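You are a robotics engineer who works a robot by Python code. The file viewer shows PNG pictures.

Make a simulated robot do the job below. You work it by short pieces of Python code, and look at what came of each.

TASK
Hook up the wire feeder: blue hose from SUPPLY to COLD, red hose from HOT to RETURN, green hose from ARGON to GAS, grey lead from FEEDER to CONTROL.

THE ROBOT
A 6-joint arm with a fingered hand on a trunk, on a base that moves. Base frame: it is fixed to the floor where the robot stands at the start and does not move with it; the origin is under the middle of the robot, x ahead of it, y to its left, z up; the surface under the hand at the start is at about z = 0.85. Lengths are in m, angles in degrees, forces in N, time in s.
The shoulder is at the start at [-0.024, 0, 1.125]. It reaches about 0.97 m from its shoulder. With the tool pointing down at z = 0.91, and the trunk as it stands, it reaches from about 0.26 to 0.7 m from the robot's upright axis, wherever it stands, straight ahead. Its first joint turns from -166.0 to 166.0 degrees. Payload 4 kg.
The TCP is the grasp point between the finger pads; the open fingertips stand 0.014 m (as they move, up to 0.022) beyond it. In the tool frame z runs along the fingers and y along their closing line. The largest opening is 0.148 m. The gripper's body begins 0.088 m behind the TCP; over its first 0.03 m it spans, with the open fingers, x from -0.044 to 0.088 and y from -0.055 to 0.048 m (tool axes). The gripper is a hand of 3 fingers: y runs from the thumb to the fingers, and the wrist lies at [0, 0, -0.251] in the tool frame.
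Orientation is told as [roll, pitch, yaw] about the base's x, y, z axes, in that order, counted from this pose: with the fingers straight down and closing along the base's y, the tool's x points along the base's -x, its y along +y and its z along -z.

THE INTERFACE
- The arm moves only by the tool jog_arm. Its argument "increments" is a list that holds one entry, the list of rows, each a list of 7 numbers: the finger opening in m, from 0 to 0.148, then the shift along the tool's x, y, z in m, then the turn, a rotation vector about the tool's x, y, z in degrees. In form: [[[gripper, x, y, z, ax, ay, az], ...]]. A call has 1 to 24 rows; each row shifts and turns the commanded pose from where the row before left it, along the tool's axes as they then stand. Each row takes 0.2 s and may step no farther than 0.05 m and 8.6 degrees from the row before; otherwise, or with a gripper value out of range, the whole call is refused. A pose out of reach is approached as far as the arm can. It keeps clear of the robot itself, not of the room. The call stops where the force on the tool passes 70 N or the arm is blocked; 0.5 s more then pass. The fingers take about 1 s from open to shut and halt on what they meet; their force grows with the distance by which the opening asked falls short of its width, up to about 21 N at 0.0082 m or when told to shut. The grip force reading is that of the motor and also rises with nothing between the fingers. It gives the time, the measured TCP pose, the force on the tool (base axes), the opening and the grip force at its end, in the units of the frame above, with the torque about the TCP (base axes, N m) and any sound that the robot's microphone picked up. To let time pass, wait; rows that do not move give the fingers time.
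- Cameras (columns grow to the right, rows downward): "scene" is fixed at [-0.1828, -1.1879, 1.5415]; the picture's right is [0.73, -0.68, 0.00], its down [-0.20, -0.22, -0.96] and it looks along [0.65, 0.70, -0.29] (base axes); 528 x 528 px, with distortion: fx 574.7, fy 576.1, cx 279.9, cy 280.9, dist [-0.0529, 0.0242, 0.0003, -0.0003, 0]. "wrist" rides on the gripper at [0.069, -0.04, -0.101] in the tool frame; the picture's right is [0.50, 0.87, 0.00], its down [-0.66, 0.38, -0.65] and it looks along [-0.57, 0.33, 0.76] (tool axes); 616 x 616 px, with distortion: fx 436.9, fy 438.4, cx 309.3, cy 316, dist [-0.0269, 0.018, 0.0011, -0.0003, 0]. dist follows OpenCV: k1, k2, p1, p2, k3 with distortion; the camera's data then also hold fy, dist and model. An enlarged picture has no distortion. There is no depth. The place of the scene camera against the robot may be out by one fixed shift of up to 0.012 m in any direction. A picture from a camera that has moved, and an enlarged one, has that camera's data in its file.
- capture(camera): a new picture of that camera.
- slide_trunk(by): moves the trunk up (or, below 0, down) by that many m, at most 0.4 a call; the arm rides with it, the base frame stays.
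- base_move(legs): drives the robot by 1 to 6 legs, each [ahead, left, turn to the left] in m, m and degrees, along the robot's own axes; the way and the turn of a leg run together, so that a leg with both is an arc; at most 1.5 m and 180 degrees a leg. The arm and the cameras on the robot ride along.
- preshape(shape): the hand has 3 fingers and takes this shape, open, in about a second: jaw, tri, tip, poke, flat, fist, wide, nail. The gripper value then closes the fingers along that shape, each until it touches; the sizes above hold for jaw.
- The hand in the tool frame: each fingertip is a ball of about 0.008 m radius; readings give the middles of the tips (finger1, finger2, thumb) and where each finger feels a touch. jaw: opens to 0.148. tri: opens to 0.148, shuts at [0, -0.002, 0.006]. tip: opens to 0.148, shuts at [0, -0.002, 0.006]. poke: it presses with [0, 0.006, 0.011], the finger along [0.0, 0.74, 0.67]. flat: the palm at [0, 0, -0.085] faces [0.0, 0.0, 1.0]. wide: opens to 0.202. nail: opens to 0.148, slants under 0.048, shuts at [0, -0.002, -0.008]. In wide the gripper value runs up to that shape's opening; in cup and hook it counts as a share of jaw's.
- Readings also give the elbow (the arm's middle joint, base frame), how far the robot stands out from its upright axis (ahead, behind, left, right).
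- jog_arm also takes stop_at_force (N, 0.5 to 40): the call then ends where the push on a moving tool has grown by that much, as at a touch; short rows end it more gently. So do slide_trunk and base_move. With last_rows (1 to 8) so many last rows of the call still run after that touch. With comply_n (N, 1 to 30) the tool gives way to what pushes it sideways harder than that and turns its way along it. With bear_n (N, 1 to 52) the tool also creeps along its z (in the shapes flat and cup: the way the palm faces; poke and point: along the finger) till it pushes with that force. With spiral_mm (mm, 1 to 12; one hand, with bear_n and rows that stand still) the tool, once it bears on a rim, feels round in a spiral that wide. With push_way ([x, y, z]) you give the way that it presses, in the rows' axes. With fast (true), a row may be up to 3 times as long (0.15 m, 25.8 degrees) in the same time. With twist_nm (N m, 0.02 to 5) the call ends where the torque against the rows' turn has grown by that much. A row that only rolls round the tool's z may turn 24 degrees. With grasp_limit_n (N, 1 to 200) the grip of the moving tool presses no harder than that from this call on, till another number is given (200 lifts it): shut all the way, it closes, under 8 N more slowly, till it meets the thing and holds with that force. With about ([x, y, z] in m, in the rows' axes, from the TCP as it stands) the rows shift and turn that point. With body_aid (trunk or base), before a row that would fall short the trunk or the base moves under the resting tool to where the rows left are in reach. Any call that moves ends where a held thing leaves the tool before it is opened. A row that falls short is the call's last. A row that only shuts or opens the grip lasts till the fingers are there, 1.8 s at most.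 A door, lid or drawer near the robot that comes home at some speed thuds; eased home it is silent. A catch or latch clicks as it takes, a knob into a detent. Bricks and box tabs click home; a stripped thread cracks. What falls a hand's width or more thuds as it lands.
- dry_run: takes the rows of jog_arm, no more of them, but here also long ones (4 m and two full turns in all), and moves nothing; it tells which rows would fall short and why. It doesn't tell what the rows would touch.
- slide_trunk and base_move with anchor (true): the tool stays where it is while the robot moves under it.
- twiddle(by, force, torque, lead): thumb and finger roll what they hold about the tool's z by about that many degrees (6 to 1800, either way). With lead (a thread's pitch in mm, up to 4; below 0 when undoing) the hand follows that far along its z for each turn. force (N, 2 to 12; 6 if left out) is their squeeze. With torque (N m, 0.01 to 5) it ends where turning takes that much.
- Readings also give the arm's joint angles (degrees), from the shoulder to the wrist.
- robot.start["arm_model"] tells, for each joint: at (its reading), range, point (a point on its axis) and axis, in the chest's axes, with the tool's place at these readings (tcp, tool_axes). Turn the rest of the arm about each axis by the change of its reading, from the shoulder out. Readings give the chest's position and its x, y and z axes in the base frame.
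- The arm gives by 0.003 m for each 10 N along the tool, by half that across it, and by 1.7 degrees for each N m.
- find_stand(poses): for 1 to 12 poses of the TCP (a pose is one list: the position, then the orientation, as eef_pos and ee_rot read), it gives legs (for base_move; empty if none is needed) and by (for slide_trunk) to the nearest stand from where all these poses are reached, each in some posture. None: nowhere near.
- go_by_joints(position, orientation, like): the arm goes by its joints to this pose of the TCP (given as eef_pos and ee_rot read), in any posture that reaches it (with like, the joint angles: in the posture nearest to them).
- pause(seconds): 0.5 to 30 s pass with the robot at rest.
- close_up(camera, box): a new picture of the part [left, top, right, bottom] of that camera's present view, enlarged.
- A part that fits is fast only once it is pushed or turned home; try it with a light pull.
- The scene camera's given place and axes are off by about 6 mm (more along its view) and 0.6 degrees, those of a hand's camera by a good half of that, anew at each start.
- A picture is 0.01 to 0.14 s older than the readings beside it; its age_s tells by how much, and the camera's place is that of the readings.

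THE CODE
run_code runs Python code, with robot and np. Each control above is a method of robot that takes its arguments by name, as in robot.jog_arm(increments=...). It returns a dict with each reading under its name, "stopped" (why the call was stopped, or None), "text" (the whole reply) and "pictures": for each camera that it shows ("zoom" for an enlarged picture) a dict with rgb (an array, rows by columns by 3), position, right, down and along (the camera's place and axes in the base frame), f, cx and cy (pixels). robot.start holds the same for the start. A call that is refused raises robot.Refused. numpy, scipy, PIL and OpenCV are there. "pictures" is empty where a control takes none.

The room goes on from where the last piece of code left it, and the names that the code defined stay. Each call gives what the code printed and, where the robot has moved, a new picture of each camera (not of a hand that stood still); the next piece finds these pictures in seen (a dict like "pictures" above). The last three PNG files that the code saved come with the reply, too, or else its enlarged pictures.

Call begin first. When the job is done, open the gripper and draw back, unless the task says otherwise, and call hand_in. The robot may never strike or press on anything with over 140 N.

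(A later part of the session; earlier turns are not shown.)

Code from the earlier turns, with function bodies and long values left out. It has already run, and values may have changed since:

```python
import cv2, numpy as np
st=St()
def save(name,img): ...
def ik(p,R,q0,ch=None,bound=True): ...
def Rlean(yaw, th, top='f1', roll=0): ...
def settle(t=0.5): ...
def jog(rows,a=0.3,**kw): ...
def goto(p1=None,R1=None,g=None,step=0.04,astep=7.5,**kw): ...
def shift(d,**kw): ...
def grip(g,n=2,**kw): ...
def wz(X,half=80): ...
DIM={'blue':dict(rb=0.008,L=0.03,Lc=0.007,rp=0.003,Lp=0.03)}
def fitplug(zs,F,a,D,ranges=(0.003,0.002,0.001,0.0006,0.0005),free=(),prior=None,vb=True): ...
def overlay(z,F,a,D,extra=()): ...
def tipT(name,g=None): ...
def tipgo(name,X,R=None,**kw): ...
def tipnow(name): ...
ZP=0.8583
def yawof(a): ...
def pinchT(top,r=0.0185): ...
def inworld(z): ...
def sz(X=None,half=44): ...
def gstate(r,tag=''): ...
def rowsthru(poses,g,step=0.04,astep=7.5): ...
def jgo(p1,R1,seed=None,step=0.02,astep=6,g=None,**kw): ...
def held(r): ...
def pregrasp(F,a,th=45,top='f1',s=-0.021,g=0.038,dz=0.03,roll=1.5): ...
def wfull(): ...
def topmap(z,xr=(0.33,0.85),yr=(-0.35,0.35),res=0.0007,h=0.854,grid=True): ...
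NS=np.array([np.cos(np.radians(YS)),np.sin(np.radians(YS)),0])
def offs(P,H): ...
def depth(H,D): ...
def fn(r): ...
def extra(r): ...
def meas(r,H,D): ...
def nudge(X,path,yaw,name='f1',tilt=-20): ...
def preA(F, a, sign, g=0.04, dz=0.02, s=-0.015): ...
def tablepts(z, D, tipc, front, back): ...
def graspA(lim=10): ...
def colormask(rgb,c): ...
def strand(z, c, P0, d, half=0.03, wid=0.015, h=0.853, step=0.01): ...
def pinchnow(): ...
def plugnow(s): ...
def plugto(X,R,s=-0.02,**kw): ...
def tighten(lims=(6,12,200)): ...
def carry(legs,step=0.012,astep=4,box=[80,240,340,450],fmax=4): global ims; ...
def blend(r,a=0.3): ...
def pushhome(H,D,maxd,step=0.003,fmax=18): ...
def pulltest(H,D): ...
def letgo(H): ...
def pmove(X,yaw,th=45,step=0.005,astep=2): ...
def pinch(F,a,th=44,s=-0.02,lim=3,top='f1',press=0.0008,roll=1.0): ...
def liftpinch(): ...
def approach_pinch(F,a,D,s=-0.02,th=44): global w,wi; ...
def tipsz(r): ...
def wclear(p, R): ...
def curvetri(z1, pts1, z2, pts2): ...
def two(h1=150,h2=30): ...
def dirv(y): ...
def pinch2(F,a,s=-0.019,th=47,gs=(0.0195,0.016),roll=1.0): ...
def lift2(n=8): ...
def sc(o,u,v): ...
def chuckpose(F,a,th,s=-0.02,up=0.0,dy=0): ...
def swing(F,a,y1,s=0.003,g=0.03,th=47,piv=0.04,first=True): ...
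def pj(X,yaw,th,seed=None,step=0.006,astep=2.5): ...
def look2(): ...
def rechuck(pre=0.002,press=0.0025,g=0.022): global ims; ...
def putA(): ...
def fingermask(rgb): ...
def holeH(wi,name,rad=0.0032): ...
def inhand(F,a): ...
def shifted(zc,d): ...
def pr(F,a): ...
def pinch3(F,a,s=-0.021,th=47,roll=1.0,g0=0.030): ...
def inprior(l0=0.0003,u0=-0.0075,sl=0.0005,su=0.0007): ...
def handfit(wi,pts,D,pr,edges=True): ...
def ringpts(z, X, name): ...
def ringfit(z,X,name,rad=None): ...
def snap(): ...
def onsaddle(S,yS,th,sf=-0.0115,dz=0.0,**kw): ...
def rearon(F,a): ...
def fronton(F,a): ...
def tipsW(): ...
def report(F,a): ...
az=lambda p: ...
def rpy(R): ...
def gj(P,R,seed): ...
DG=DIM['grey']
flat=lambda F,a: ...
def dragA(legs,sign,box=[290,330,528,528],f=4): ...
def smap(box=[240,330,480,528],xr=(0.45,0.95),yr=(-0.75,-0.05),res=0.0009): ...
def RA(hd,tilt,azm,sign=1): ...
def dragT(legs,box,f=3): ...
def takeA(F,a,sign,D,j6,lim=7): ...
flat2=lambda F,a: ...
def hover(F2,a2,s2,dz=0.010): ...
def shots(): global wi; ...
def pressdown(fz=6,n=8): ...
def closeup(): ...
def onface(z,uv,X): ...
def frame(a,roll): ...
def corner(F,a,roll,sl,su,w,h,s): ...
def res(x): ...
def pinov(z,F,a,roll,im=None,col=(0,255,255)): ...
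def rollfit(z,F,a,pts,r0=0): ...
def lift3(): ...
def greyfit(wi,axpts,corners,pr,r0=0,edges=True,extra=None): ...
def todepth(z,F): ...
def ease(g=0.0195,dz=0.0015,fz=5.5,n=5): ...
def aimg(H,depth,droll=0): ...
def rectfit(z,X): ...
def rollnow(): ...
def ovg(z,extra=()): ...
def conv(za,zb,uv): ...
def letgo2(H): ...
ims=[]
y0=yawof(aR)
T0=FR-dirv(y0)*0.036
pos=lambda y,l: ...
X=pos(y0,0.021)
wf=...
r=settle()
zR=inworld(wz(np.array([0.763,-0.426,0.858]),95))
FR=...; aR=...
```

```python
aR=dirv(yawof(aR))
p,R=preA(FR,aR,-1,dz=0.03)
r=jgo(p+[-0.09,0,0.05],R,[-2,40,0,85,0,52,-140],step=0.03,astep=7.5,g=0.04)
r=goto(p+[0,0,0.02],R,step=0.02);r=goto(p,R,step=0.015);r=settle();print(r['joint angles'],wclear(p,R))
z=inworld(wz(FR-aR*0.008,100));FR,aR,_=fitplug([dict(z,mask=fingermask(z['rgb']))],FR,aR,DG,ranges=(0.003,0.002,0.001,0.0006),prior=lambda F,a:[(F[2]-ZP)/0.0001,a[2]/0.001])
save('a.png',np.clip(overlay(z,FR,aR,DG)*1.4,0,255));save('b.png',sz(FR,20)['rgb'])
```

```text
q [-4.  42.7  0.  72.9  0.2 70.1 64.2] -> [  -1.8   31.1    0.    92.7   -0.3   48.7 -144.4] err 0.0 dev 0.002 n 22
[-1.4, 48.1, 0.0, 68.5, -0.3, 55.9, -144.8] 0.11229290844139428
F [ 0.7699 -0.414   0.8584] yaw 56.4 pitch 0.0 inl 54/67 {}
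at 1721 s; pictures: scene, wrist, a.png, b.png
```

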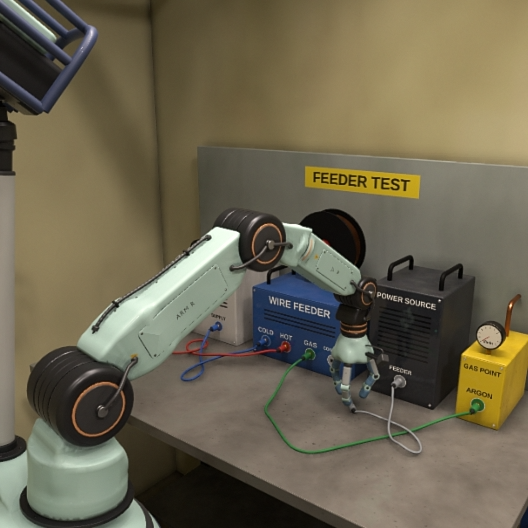

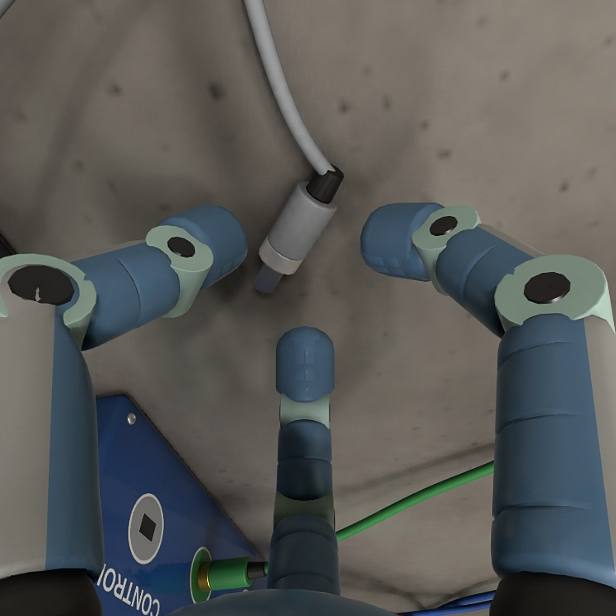

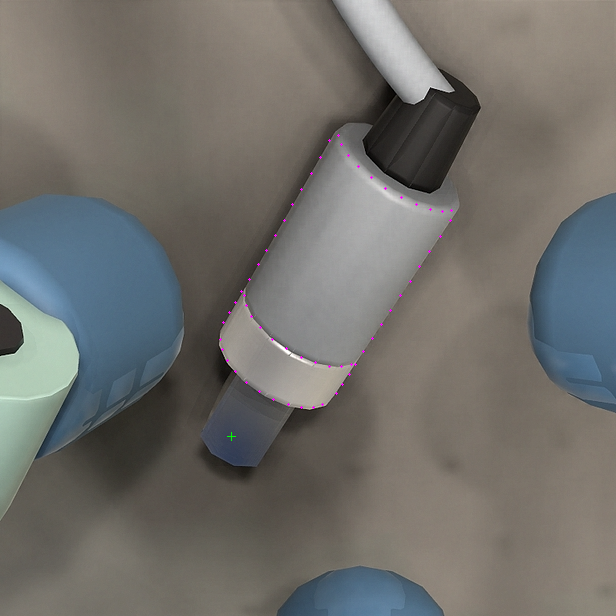

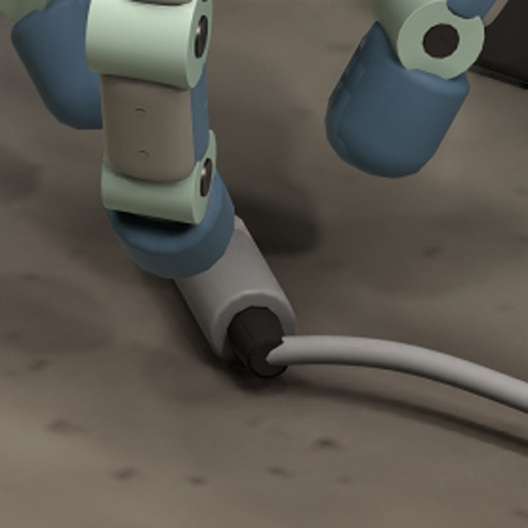

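```python
aR=dirv(yawof(aR));preA(FR,aR,-1)
r=graspA(7);st.Ft=st.gR.T@(FR-st.gp);st.at=st.gR.T@aR
if held(r):
    r=dragA([((0.735,-0.36,0.878),50),((0.722,-0.30,0.885),35),((0.715,-0.255,0.90),25)],-1,box=[270,330,450,470],f=3)
```

```text
STOPPED stopped in row 6: the force on the tool changed by as much as was asked; the commanded pose now lies on the row's line, as far along as the tool got
 t1724.6 gap 0.0326 F 0.0 tips(u,l,z) [[-12.0, 20.3, 5.8], [-12.1, -20.1, 5.7], [24.4, -0.5, 5.5]] touch [None, None, None] ft [0.3, 0.6, 0.2] stopped in row 6: the force on the tool changed by as much as was asked; the commanded pose now lies on the row's line, as far along as the tool got
touch at [ 0.967  -0.3286  1.3   ]
 t1726.0 gap 0.0223 F 3.1 tips(u,l,z) [[-8.8, 14.8, 4.7], [-9.1, -14.3, 5.2], [19.0, 0.2, 6.2]] touch [[6.6, -1.7, 1.3], [7.4, 0.5, -1.0], [-6.1, 0.3, 0.1]] ft [-0.2, 0.1, 0.4] 
 t1726.9 gap 0.0215 F 4.8 tips(u,l,z) [[-7.1, 14.9, 4.8], [-7.9, -13.0, 5.5], [19.0, 0.2, 6.2]] touch [[4.0, -1.9, 0.4], [5.6, -0.5, 1.4], [-4.0, -0.1, 0.6]] ft [0.6, 0.1, -0.7] 
 t1728.2 gap 0.0213 F 4.5 tips(u,l,z) [[-8.0, 14.0, 5.5], [-8.6, -13.6, 5.2], [19.0, 0.2, 6.2]] touch [[4.8, -1.6, 0.4], [7.6, -0.5, 1.3], [-3.9, -0.5, 0.7]] ft [0.3, -0.9, 0.3] 
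 t1731.6 gap 0.0225 F 4.4 tips(u,l,z) [[-8.0, 14.0, 5.5], [-8.6, -13.6, 5.2], [19.6, 0.1, 5.4]] touch [[4.5, -1.7, 0.9], [7.0, -0.7, 0.6], [-5.6, -0.1, 0.5]] ft [-0.3, 0.5, 0.3] 
[-7.8, 45.7, 0.0, 75.8, -1.4, 51.1, -131.5]
 t1734.5 gap 0.0225 F 5.3 tips(u,l,z) [[-8.0, 14.0, 5.5], [-8.6, -13.6, 5.2], [19.6, 0.1, 5.4]] touch [[4.0, -2.1, 0.9], [7.1, -0.8, 1.1], [-5.6, -0.2, 0.9]] ft [-0.5, 0.0, 0.2] 
[-13.7, 44.9, 0.0, 76.0, -2.5, 51.6, -109.8]
 t1736.8 gap 0.0225 F 5.1 tips(u,l,z) [[-8.0, 14.0, 5.5], [-8.6, -13.6, 5.2], [19.6, 0.1, 5.4]] touch [[4.4, -1.9, 0.6], [7.3, -0.2, -0.1], [-5.8, -0.3, 0.3]] ft [-0.2, 0.4, -1.0] 
[-17.9, 44.8, 0.0, 73.9, -2.9, 54.2, -95.7]
at 1737 s; pictures: scene, wrist, c.png
```

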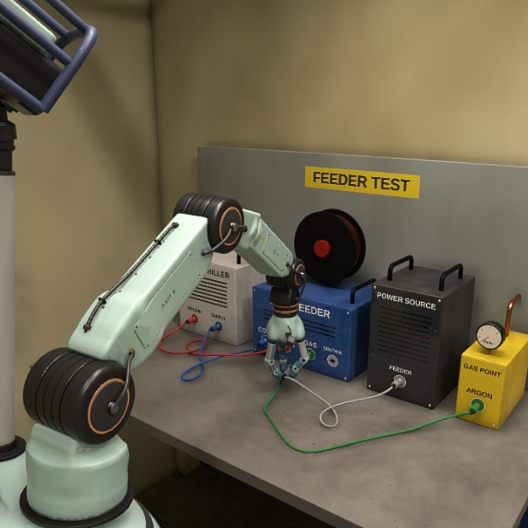

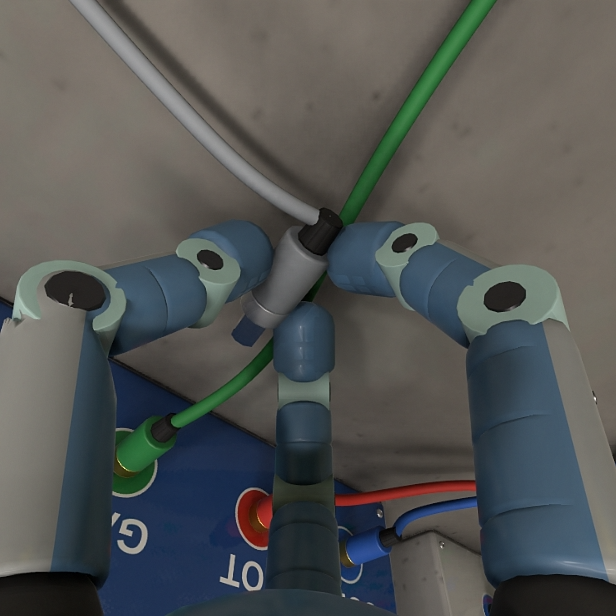

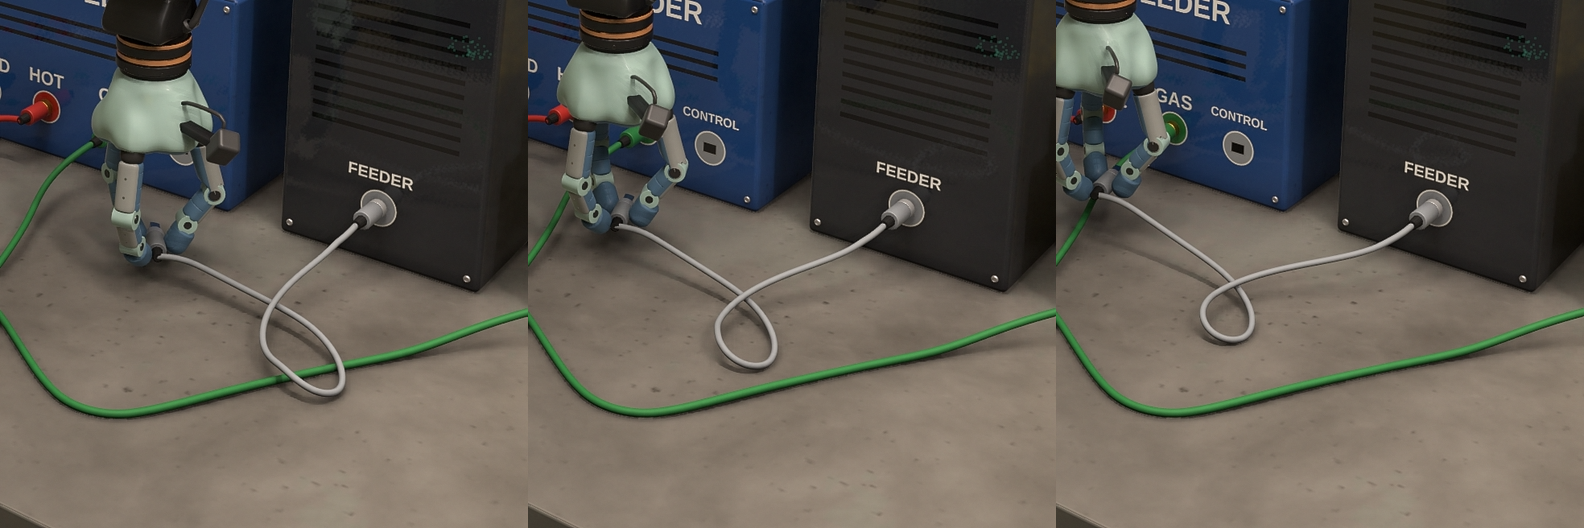

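```python
r=dragA([((0.728,-0.315,0.875),25)],-1,box=[270,330,450,470],f=3)
r,FR,aR=putA()
r=settle()
z=inworld(wz(FR-aR*0.008,100));FR,aR,_=fitplug([dict(z,mask=fingermask(z['rgb']))],np.r_[FR[:2],ZP],dirv(yawof(aR)),DG,ranges=(0.003,0.002,0.001,0.0006),prior=lambda F,a:[(F[2]-ZP)/0.0001,a[2]/0.001])
save('a.png',np.clip(pinov(z,FR,aR,-73,overlay(z,FR,aR,DG))*1.4,0,255));save('b.png',sz(FR,20)['rgb'])
```

```text
t1739.9 gap 0.0225 F 4.9 tips(u,l,z) [[-8.0, 14.0, 5.5], [-8.6, -13.6, 5.2], [19.6, 0.1, 5.4]] touch [[4.7, -2.5, 0.6], [6.9, 0.5, 1.2], [-5.4, -0.4, 0.6]] ft [0.0, 0.0, -0.9] 
[-12.1, 46.5, 0.0, 74.6, -2.0, 51.6, -102.0]
STOPPED stopped in row 5: the force on the tool changed by as much as was asked; the commanded pose now lies on the row's line, as far along as the tool got
 t1742.6 gap 0.0224 F 6.0 tips(u,l,z) [[-8.8, 13.8, 4.5], [-8.6, -13.6, 5.2], [19.6, 0.1, 5.4]] touch [[5.7, -2.1, 1.0], [7.2, -0.1, 0.3], [-6.1, -0.2, -0.1]] ft [-0.3, 0.0, 0.8] stopped in row 5: the force on the tool changed by as much as was asked; the commanded pose now lies on the row's line, as far along as the tool got
 t1744.6 gap 0.0295 F 0.1 tips(u,l,z) [[-11.1, 18.1, 5.2], [-9.9, -16.0, 5.7], [23.0, 0.9, 5.1]] touch [None, None, [-1.2, -1.5, 7.9]] ft [0.8, 0.6, 0.3] 
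F [ 0.7448 -0.3141  0.8583] yaw 14.8 pitch 0.0 inl 23/39 {}
at 1746 s; pictures: scene, wrist, c.png, a.png, b.png
```

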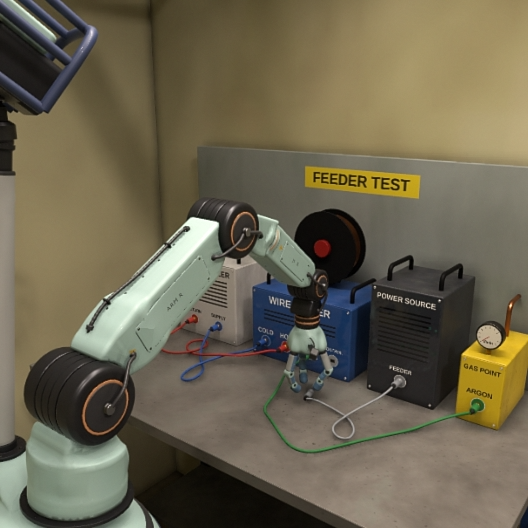

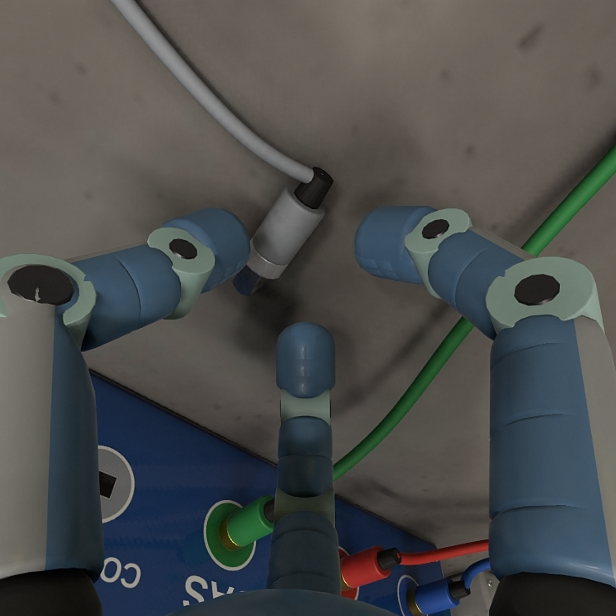

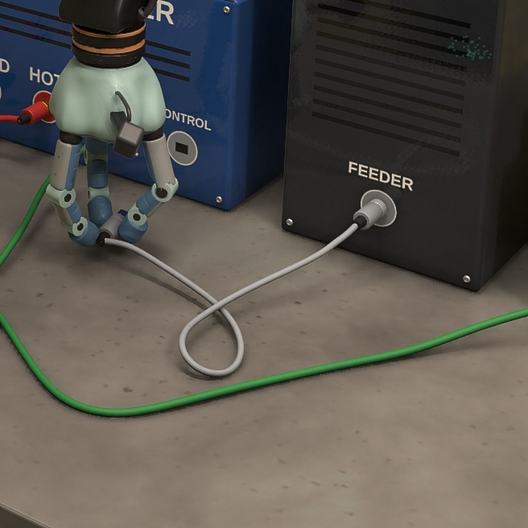

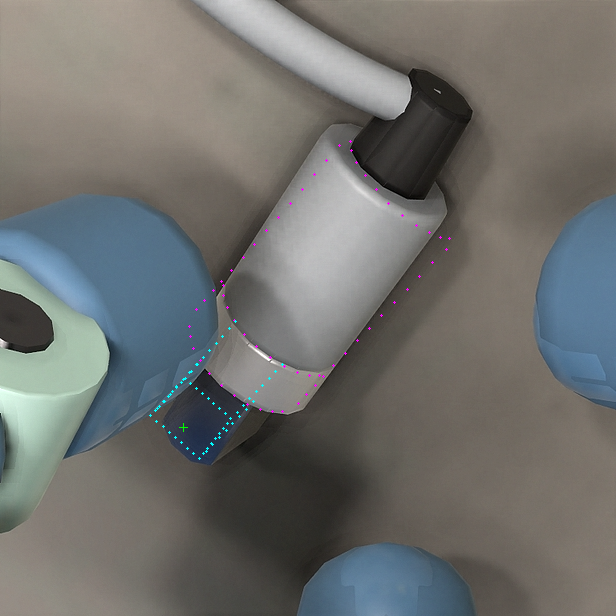

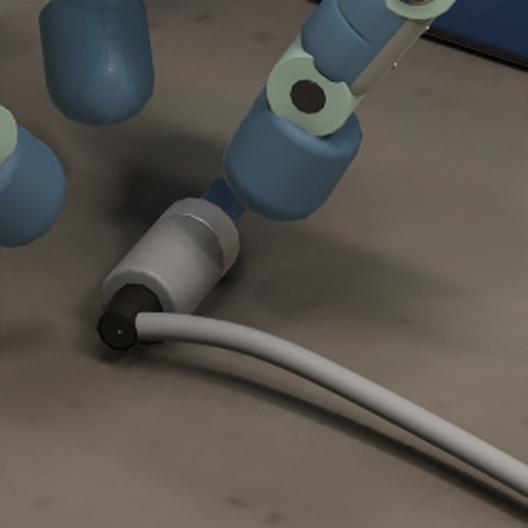

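```python
FR,aR=tablepts(z,DG,(213,408),(267,337),(392,166))
FR,aR,_=fitplug([dict(z,mask=fingermask(z['rgb']))],FR,aR,DG,ranges=(0.0015,0.001,0.0006),prior=lambda F,a:[(F[2]-ZP)/0.0001,a[2]/0.001])
rl=rollfit(z,FR,aR,[(-1,-1,(163,412)),(-1,1,(222,455))],-55)
im=np.clip(pinov(z,FR,aR,rl,overlay(z,FR,aR,DG))*1.4,0,255)
r=shift([-0.03,0,0.04],step=0.02)
R=Rlean(10,-13,'f1');t=np.array([0.0713,0.0411,0.0063])
X=FR-aR*0.015
r=jgo(X-R@t+[-0.03,-0.03,0.07],R,[-10,40,0,80,0,68,60],step=0.03,astep=7.5)
r=grip(0.148,3);r=goto(X-R@t+[0.02,-0.005,0.05],R);r=settle();print(wclear(st.cp,R),r['joint angles'])
z=inworld(wz(FR-aR*0.008,100));F_,a_,_=fitplug([dict(z,mask=fingermask(z['rgb']))],FR,aR,DG,ranges=(0.002,0.001,0.0006),prior=lambda F,a:[(F[2]-ZP)/0.0001,a[2]/0.001])
save('a.png',np.hstack([im,np.clip(pinov(z,F_,a_,rl,overlay(z,F_,a_,DG))*1.4,0,255)]))
```

```text
F [ 0.7425 -0.3144  0.8583] yaw 20.2 len 0.039 0.0263
F [ 0.743  -0.3136  0.8583] yaw 21.7 pitch 0.0 inl 35/41 {}
roll [-65.9  -0.1] [ 6.1  1.6 -3.9 -0.  -0.4]
q [ -13.    38.1    0.    82.2   -2.2   52.3 -100.9] -> [-9.2 32.9  0.  88.8 -1.5 63.8 60.2] err 0.0 dev 0.002 n 23
0.12662138073317125 [-10.6, 42.1, 0.0, 74.8, -1.1, 68.8, 61.7]
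F [ 0.7424 -0.3132  0.8583] yaw 21.9 pitch -0.0 inl 36/38 {}
at 1755 s; pictures: scene, wrist, a.png
```

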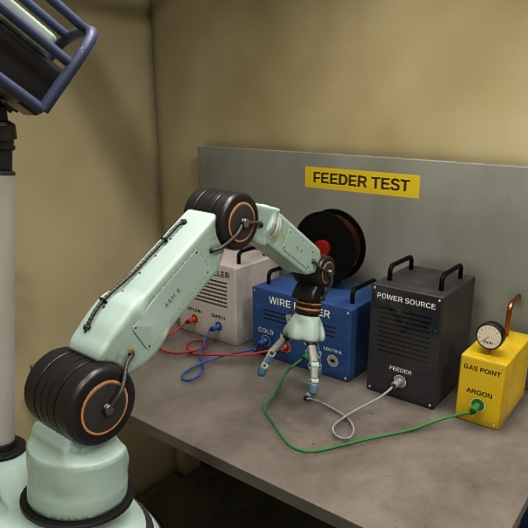

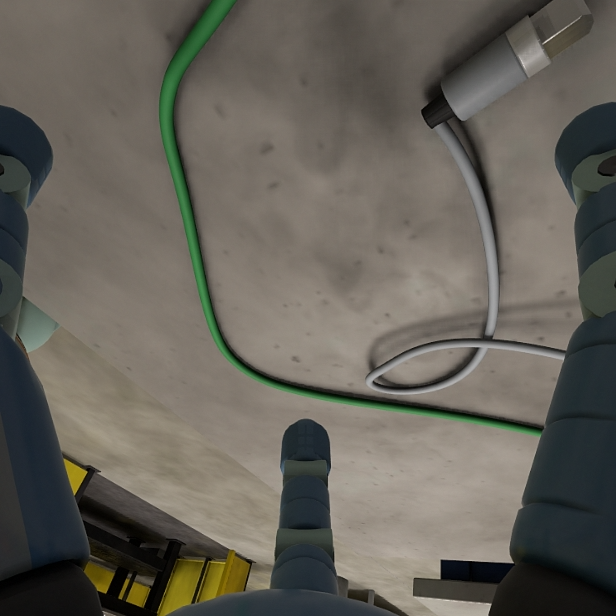

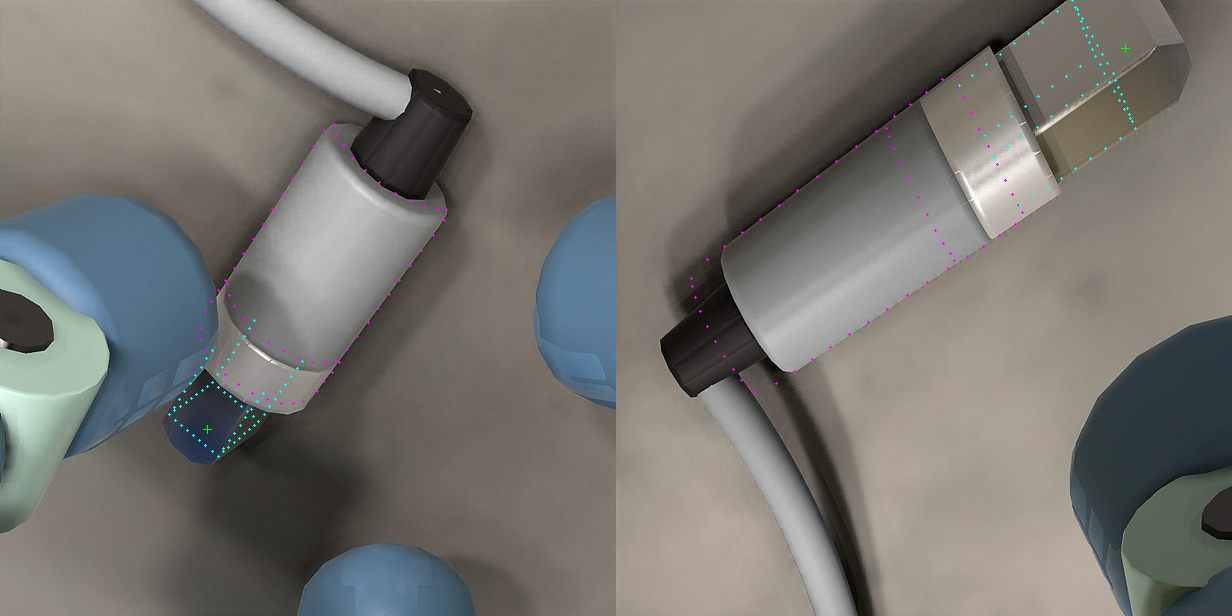

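```python
hard=lambda F,a:[(F[2]-ZP)/0.0001,a[2]/0.001]
FR,aR,_=fitplug([dict(z,mask=fingermask(z['rgb']))],F_+a_*0.004,a_,DG,ranges=(0.0015,0.001,0.0006),prior=hard)
rl=rollfit(z,FR,aR,[(-1,1,(539,46)),(-1,-1,(566,98))],-55)
im=np.clip(pinov(z,FR,aR,rl,overlay(z,FR,aR,DG))*1.4,0,255)
def rollit(F,a,deg,z):
    F=todepth(z,F);a=dirv(yawof(a));l=dirv(yawof(a)+90);ph=np.radians(deg)/2
    d=0.016*np.sin(ph);Xt=d+0.008*2*ph
    X=F-a*0.016+l*d/2
    tipgo('f1',[X[0],X[1],0.885],step=0.01);tipgo('f1',[X[0],X[1],0.877],step=0.003)
    for i in range(9):
        r=shift([0,0,-0.001],step=0.001,a=0)
        if r['ft_force'][2]>2.0:break
    print(tipsz(r)[0],r['ft_force'])
    r=shift(-l*Xt,step=0.0015,a=0);print(r['ft_force'])
    r=settle();r=shift([0,0,0.006],step=0.001);r=shift([0,0,0.02],step=0.01)
    Fn=F-l*0.016*ph
    X=Fn-a*0.015;r=tipgo('f1',X+[0.02,0.01,0.055],step=0.02);r=settle()
    return Fn,a
FR,aR=rollit(FR,aR,-8-rl,z)
z=inworld(wz(FR-aR*0.008,100));FR,aR,_=fitplug([dict(z,mask=fingermask(z['rgb']))],FR,aR,DG,ranges=(0.003,0.002,0.001,0.0006),prior=hard)
save('a.png',np.hstack([im,np.clip(pinov(z,FR,aR,-8,overlay(z,FR,aR,DG))*1.4,0,255)]))
```

```text
F [ 0.7457 -0.3118  0.8583] yaw 22.0 pitch 0.0 inl 68/68 {}
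roll [-63.3   0.2] [ 3.3 -1.7 -4.3  0.9  0.7]
0.8733 [-0.1, 0.2, 2.9]
[0.1, -0.2, 0.7]
F [ 0.748  -0.3189  0.8584] yaw 21.9 pitch -0.0 inl 67/68 {}
at 1766 s; pictures: scene, wrist, a.png
```

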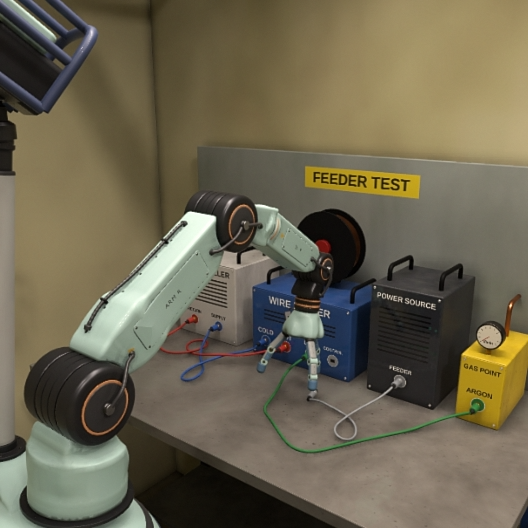

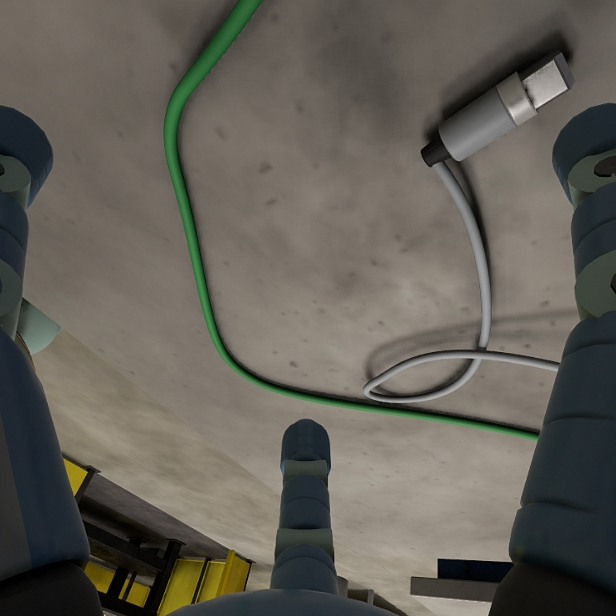

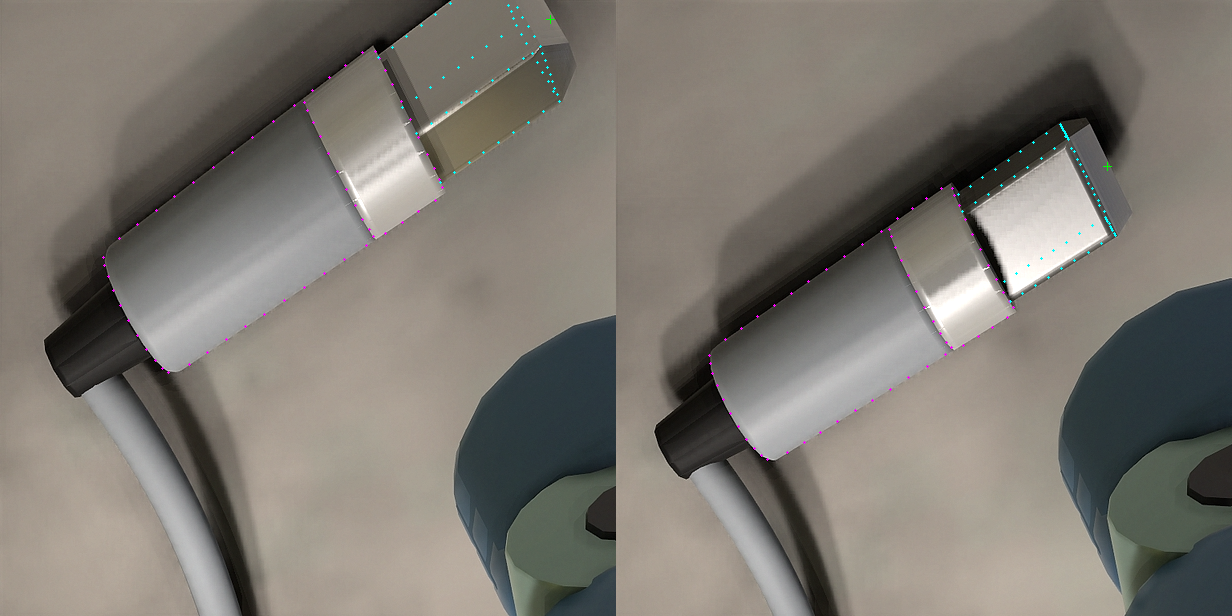

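```python
FR=todepth(z,FR);aR=dirv(yawof(aR))
r=shift([-0.05,0,0.03],step=0.03)
st.top='f1'
R=Rlean(yawof(aR),47,'f1',1.0);X=FR-aR*0.022
print(ik(X-R@pinchT('f1'),R,[-8,35,0,115,-20,-28,70]))
r=gj(X-R@pinchT('f1')+[-0.02,0,0.11],R,[-8,22,0,120,-25,-15,75])
r=grip(0.034,4)
r=pregrasp(FR,aR,47,'f1',-0.022,g=0.034,dz=0.05,roll=1.0);r=settle()
HG=np.array([0.8352,-0.2166,0.9010])
zg=inworld(wz(HG-NS*0.018,70));save('b.png',np.clip(overlay(zg,HG,NS,DIM['green'])*1.4,0,255))
r=pregrasp(FR,aR,47,'f1',-0.022,g=0.034,dz=0.016,roll=1.0);r=settle();print(r['joint angles'])
z=inworld(wz(FR-aR*0.010,110));F_,a_,_=fitplug([dict(z,mask=fingermask(z['rgb']))],FR,aR,DG,ranges=(0.003,0.002,0.001,0.0006),prior=hard)
save('a.png',pinov(z,F_,a_,-5,overlay(z,F_,a_,DG)))
```

```text
(array([ -5.5,  38.9,   0. , 115.4, -24.7, -29.6,  70.8]), 0.0)
ik [ -6.   22.2   0.  120.8 -36.4 -19.7  84. ] 0.0
[-6.0, 22.2, 0.0, 120.8, -36.1, -19.5, 83.6] None
[-5.5, 36.6, 0.0, 115.8, -26.9, -28.0, 73.3]
F [ 0.7477 -0.3143  0.8583] yaw 22.4 pitch 0.0 inl 19/21 {}
at 1775 s; pictures: scene, wrist, b.png, a.png
```

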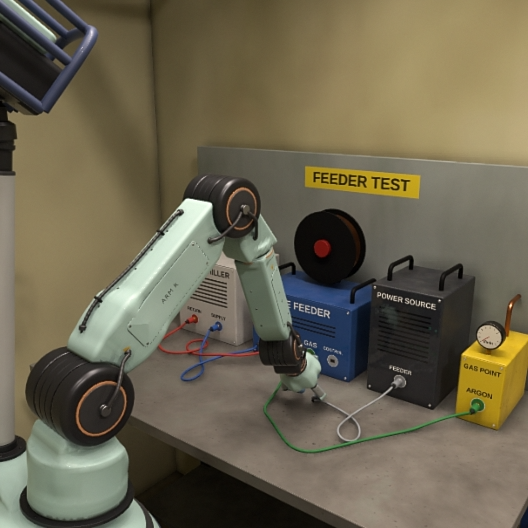

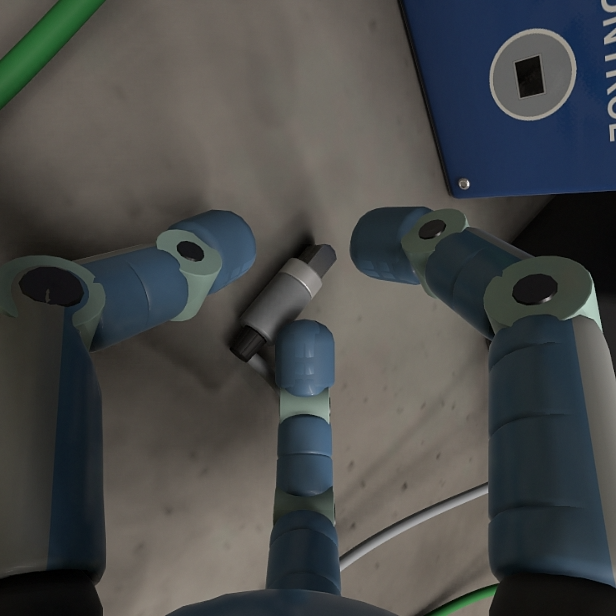

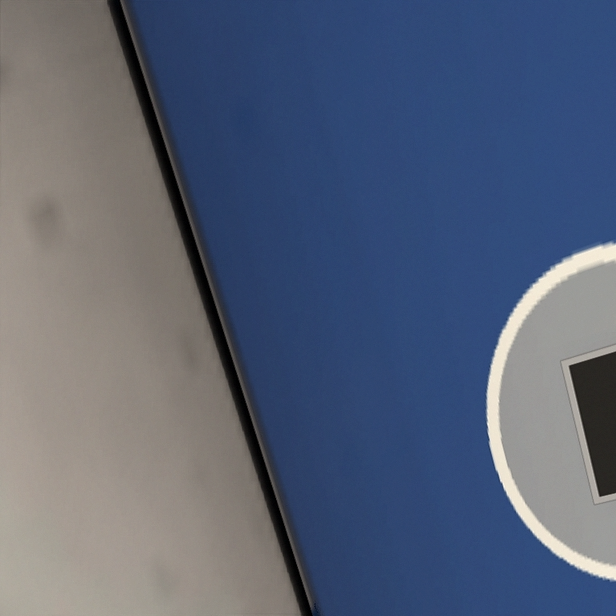

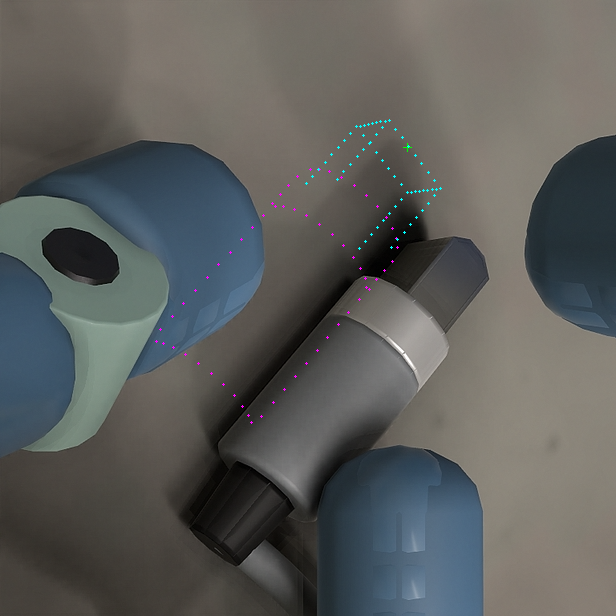

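```python
Fa,aa=tablepts(z,DG,(445,274),(392,327),(262,488))
Fa,aa,_=fitplug([dict(z,mask=fingermask(z['rgb']))],Fa,aa,DG,ranges=(0.003,0.002,0.001,0.0006),prior=hard)
rl=rollfit(z,Fa,aa,[(1,1,(489,278)),(1,-1,(457,238)),(-1,-1,(425,239))],70)
im=pinov(z,Fa,aa,rl,overlay(z,Fa,aa,DG))
r=settle(4)
z=inworld(wz(Fa-aa*0.010,110));Fb,ab,_=fitplug([dict(z,mask=fingermask(z['rgb']))],Fa,aa,DG,ranges=(0.003,0.002,0.001,0.0006),prior=hard)
save('a.png',np.clip(np.hstack([im,pinov(z,Fb,ab,rl,overlay(z,Fb,ab,DG))])*1.3,0,255))
```

```text
F [ 0.7505 -0.3309  0.8583] yaw 20.8 len 0.0398 0.0284
F [ 0.751  -0.33    0.8583] yaw 22.7 pitch 0.0 inl 54/58 {}
roll [83.9  0.8] [  1.5  -3.    1.1  -4.5 -15.4  -1.2   2.3]
F [ 0.751  -0.3301  0.8583] yaw 22.5 pitch 0.0 inl 54/58 {}
at 1779 s; pictures: scene, wrist, a.png
```

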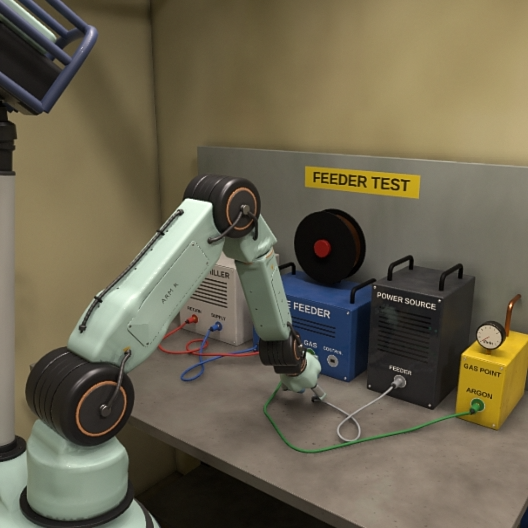

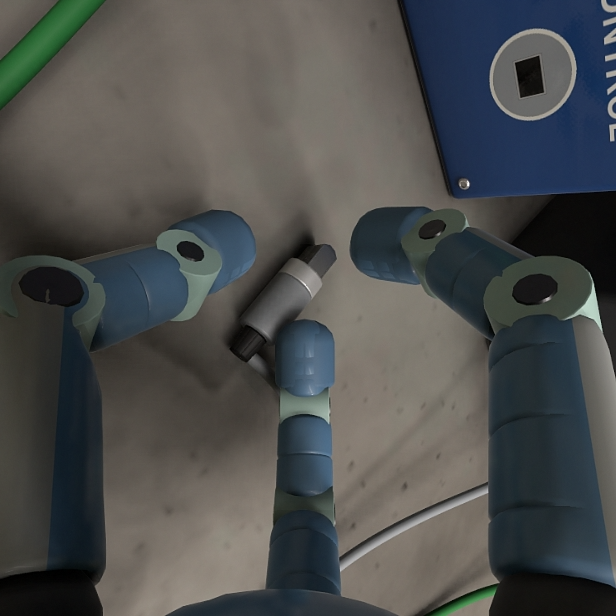

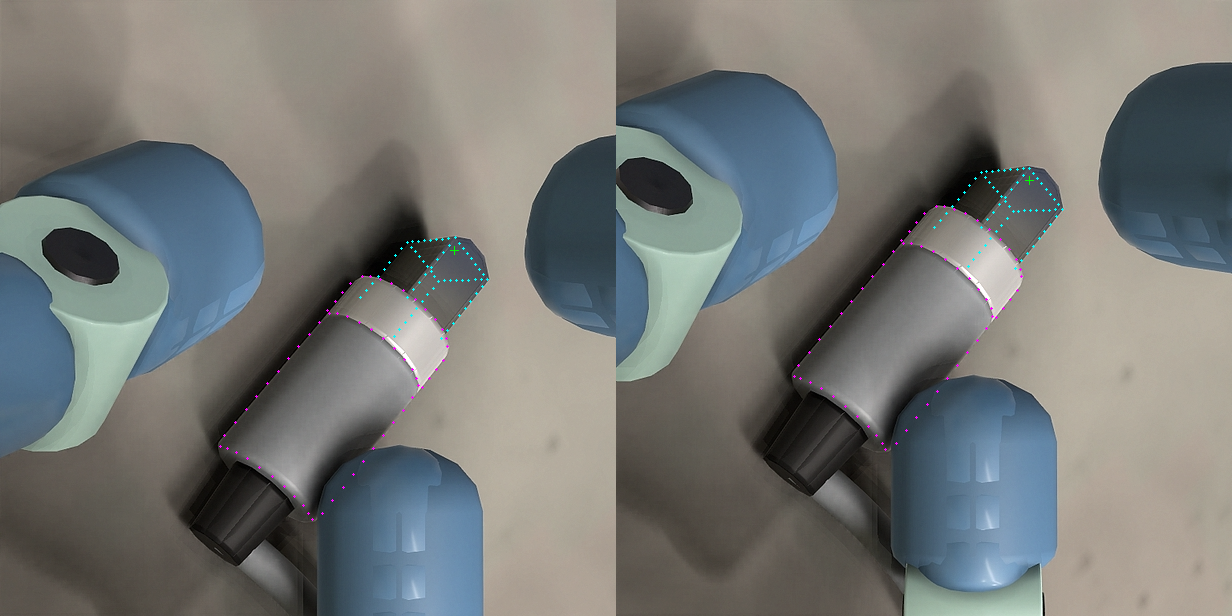

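```python
FR,aR=todepth(z,Fb),dirv(22.5)
def rollthumb(F,a,deg):
    l=dirv(yawof(a)+90);ph=np.radians(deg)/2;d=0.016*np.sin(ph);Xt=d+0.016*ph
    R=Rlean(yawof(a),45,'f1',-18);X=F-a*0.015+l*d/2
    t=np.array(st.r['fingertips'])[2]
    to=lambda P,**k:goto(np.array(P)-R@t,R,**k)
    to([X[0],X[1],0.895],step=0.01,astep=4);r=to([X[0],X[1],0.877],step=0.004);print(tipsz(r))
    for i in range(9):
        r=shift([0,0,-0.001],step=0.001,a=0)
        if r['ft_force'][2]>2.0:break
    print(tipsz(r),r['ft_force']);gstate(r)
    dz=0.016*(1-np.cos(ph/2))*0.7
    r=shift(-l*Xt/2+[0,0,dz],step=0.0015,a=0);print(r['ft_force'])
    r=shift(-l*Xt/2-[0,0,dz],step=0.0015,a=0);print(r['ft_force'])
    r=settle();r=shift([0,0,0.006],step=0.001);r=shift([0,0,0.012],step=0.006)
    return F-l*0.016*ph,a
r=shift([0,0,0.015],step=0.005)
FR,aR=rollthumb(FR,aR,88)
r=pregrasp(FR,aR,47,'f1',-0.022,g=0.034,dz=0.026,roll=1.0);r=settle()
z=inworld(wz(FR-aR*0.010,110));F_,a_,_=fitplug([dict(z,mask=fingermask(z['rgb']))],FR,aR,DG,ranges=(0.003,0.002,0.001,0.0006),prior=hard)
save('a.png',np.clip(pinov(z,F_,a_,-10,overlay(z,F_,a_,DG))*1.3,0,255));save('b.png',sz(FR,26)['rgb'])
```

```text
[0.909  0.89   0.8766]
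[0.9062 0.8872 0.8748] [-0.4, 0.2, 3.0]
 t1784.7 gap 0.0336 F 0.2 tips(u,l,z) [[25.6, -0.6, 5.9], [-12.2, 21.0, 6.1], [-11.5, -20.5, 6.1]] touch [None, None, [-6.6, 1.2, 9.2]] ft [-0.4, 0.2, 3.0] 
[-1.3, 0.1, 4.1]
[0.0, -0.7, 0.7]
F [ 0.7545 -0.3379  0.8584] yaw 22.0 pitch 0.0 inl 44/46 {}
at 1793 s; pictures: scene, wrist, a.png, b.png
```

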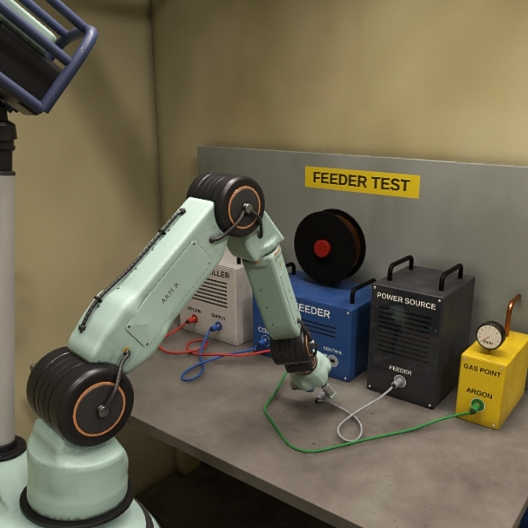

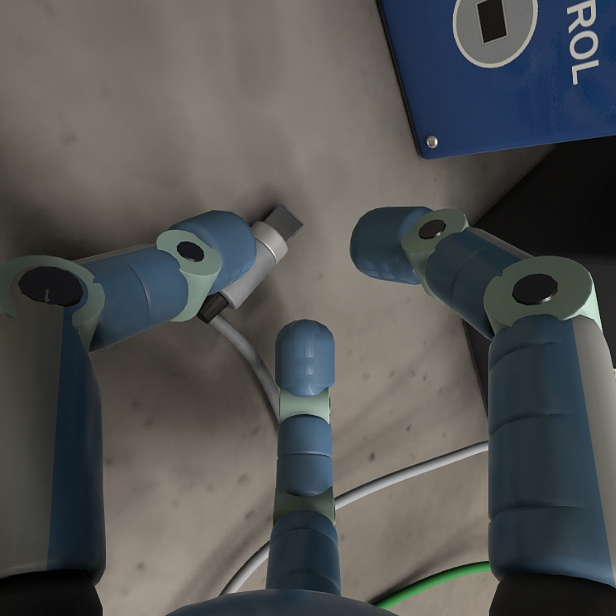

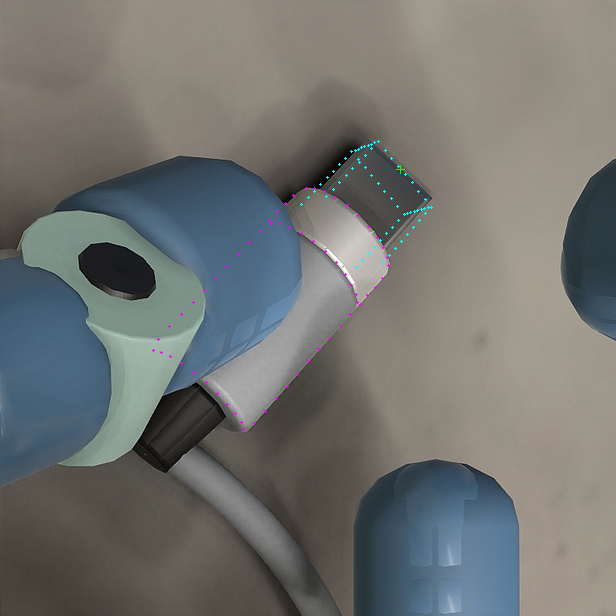

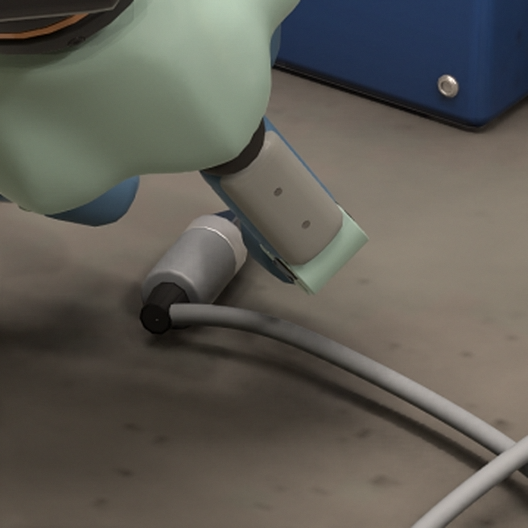

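```python
rl=rollfit(z,F_,a_,[(1,1,(373,140)),(-1,1,(433,200))],-30)
FR,aR=todepth(z,F_),dirv(22.2)
FR,aR=rollthumb(FR,aR,max(-10-rl,0)*1.25+3)
r=pregrasp(FR,aR,47,'f1',-0.022,g=0.034,dz=0.022,roll=1.0);r=settle(2)
z=inworld(wz(FR-aR*0.010,110));F_,a_,_=fitplug([dict(z,mask=fingermask(z['rgb']))],FR,aR,DG,ranges=(0.003,0.002,0.001,0.0006),prior=hard)
save('a.png',np.clip(pinov(z,F_,a_,-10,overlay(z,F_,a_,DG))*1.3,0,255))
```

```text
roll [-19.2   0.2] [-0.4 -1.6 -0.7  0.9  0.6]
[0.9097 0.8909 0.8774]
[0.9073 0.8885 0.8764] [0.0, -0.2, 2.1]
 t1798.3 gap 0.0325 F 0.0 tips(u,l,z) [[25.6, -0.6, 5.9], [-12.2, 21.0, 6.1], [-11.3, -20.2, 6.1]] touch [None, None, [-6.2, 0.9, 8.3]] ft [0.0, -0.2, 2.1] 
[-0.2, -0.2, 2.8]
[-0.1, 0.2, 4.1]
F [ 0.7549 -0.3381  0.8601] yaw 21.8 pitch 0.0 inl 49/53 {}
at 1805 s; pictures: scene, wrist, a.png
```

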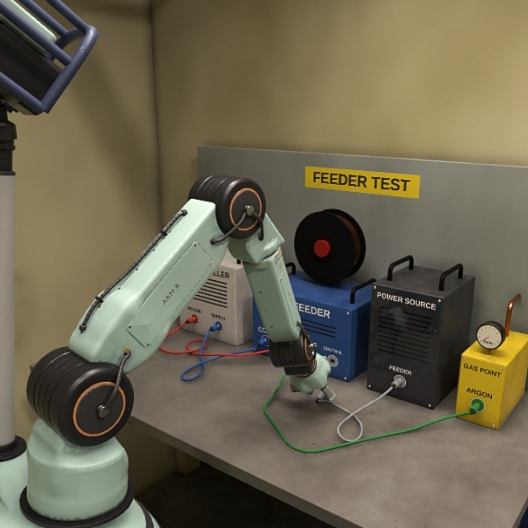

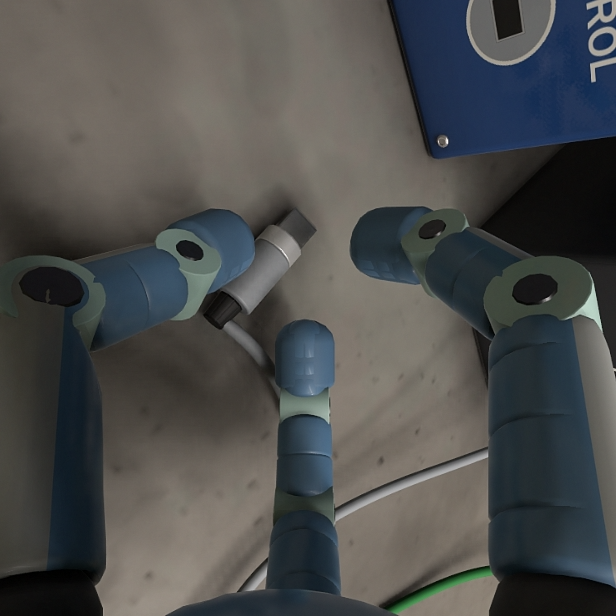

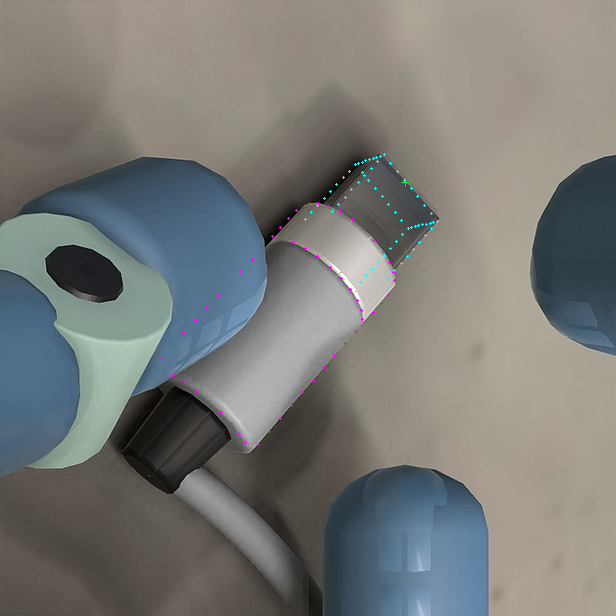

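```python
FR=(np.r_[F_[:2],ZP]+2*todepth(z,F_))/3;aR=dirv(22)
r=pinch3(FR,aR,-0.022)
if held(r) and st.g>0.015:r=grip(0.0125,2,grasp_limit_n=3);gstate(r)
r=lift3()
wi=inworld(wz(plugnow(-0.013),100));save('a.png',np.clip(wi['rgb']*1.4,0,255));save('b.png',sz(None,26)['rgb'])
```

```text
STOPPED stopped in row 9: the force on the tool changed by as much as was asked; the commanded pose now lies on the row's line, as far along as the tool got
touch at [-0.4  0.2  1.2]
 t1810.2 gap 0.0258 F 0.0 tips(u,l,z) [[20.2, -0.4, 6.0], [-8.5, 18.2, 5.4], [-9.9, -17.3, 4.2]] touch [None, None, [-4.4, 2.1, 9.7]] ft [-0.3, 0.8, 7.3] 
0.0195 t1812.2 gap 0.0152 F 0.4 tips(u,l,z) [[15.2, 0.1, 5.1], [-4.6, 14.4, 5.9], [-8.0, -13.8, 6.1]] touch [None, [-2.1, -5.8, 1.2], [-1.7, 4.1, 4.1]] ft [-0.5, -0.5, 3.9] 
0.016 t1814.0 gap 0.0162 F 0.1 tips(u,l,z) [[16.2, 0.1, 6.1], [-7.0, 14.4, 6.3], [-8.0, -13.8, 6.1]] touch [None, [-1.3, -5.9, -1.1], [-2.7, 4.1, 4.3]] ft [1.1, -0.8, 4.7] 
[0.877  0.8597 0.8595]
 t1815.2 gap 0.0142 F 2.8 tips(u,l,z) [[10.5, 0.3, 3.6], [-6.5, 14.7, 5.3], [-7.2, -12.9, 6.3]] touch [None, [-0.4, -5.5, 2.2], [-2.3, 4.0, 2.8]] ft [-0.3, 0.1, 2.8] 
 t1820.6 gap 0.0142 F 2.9 tips(u,l,z) [[10.5, 0.3, 3.6], [-6.5, 14.7, 5.3], [-7.2, -12.9, 6.3]] touch [None, [-0.9, -5.6, 1.7], [-0.1, 6.6, 0.3]] ft [0.0, 0.5, -0.3] 
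[0.8849 0.8711 0.8704]
at 1821 s; pictures: scene, wrist, a.png, b.png
```

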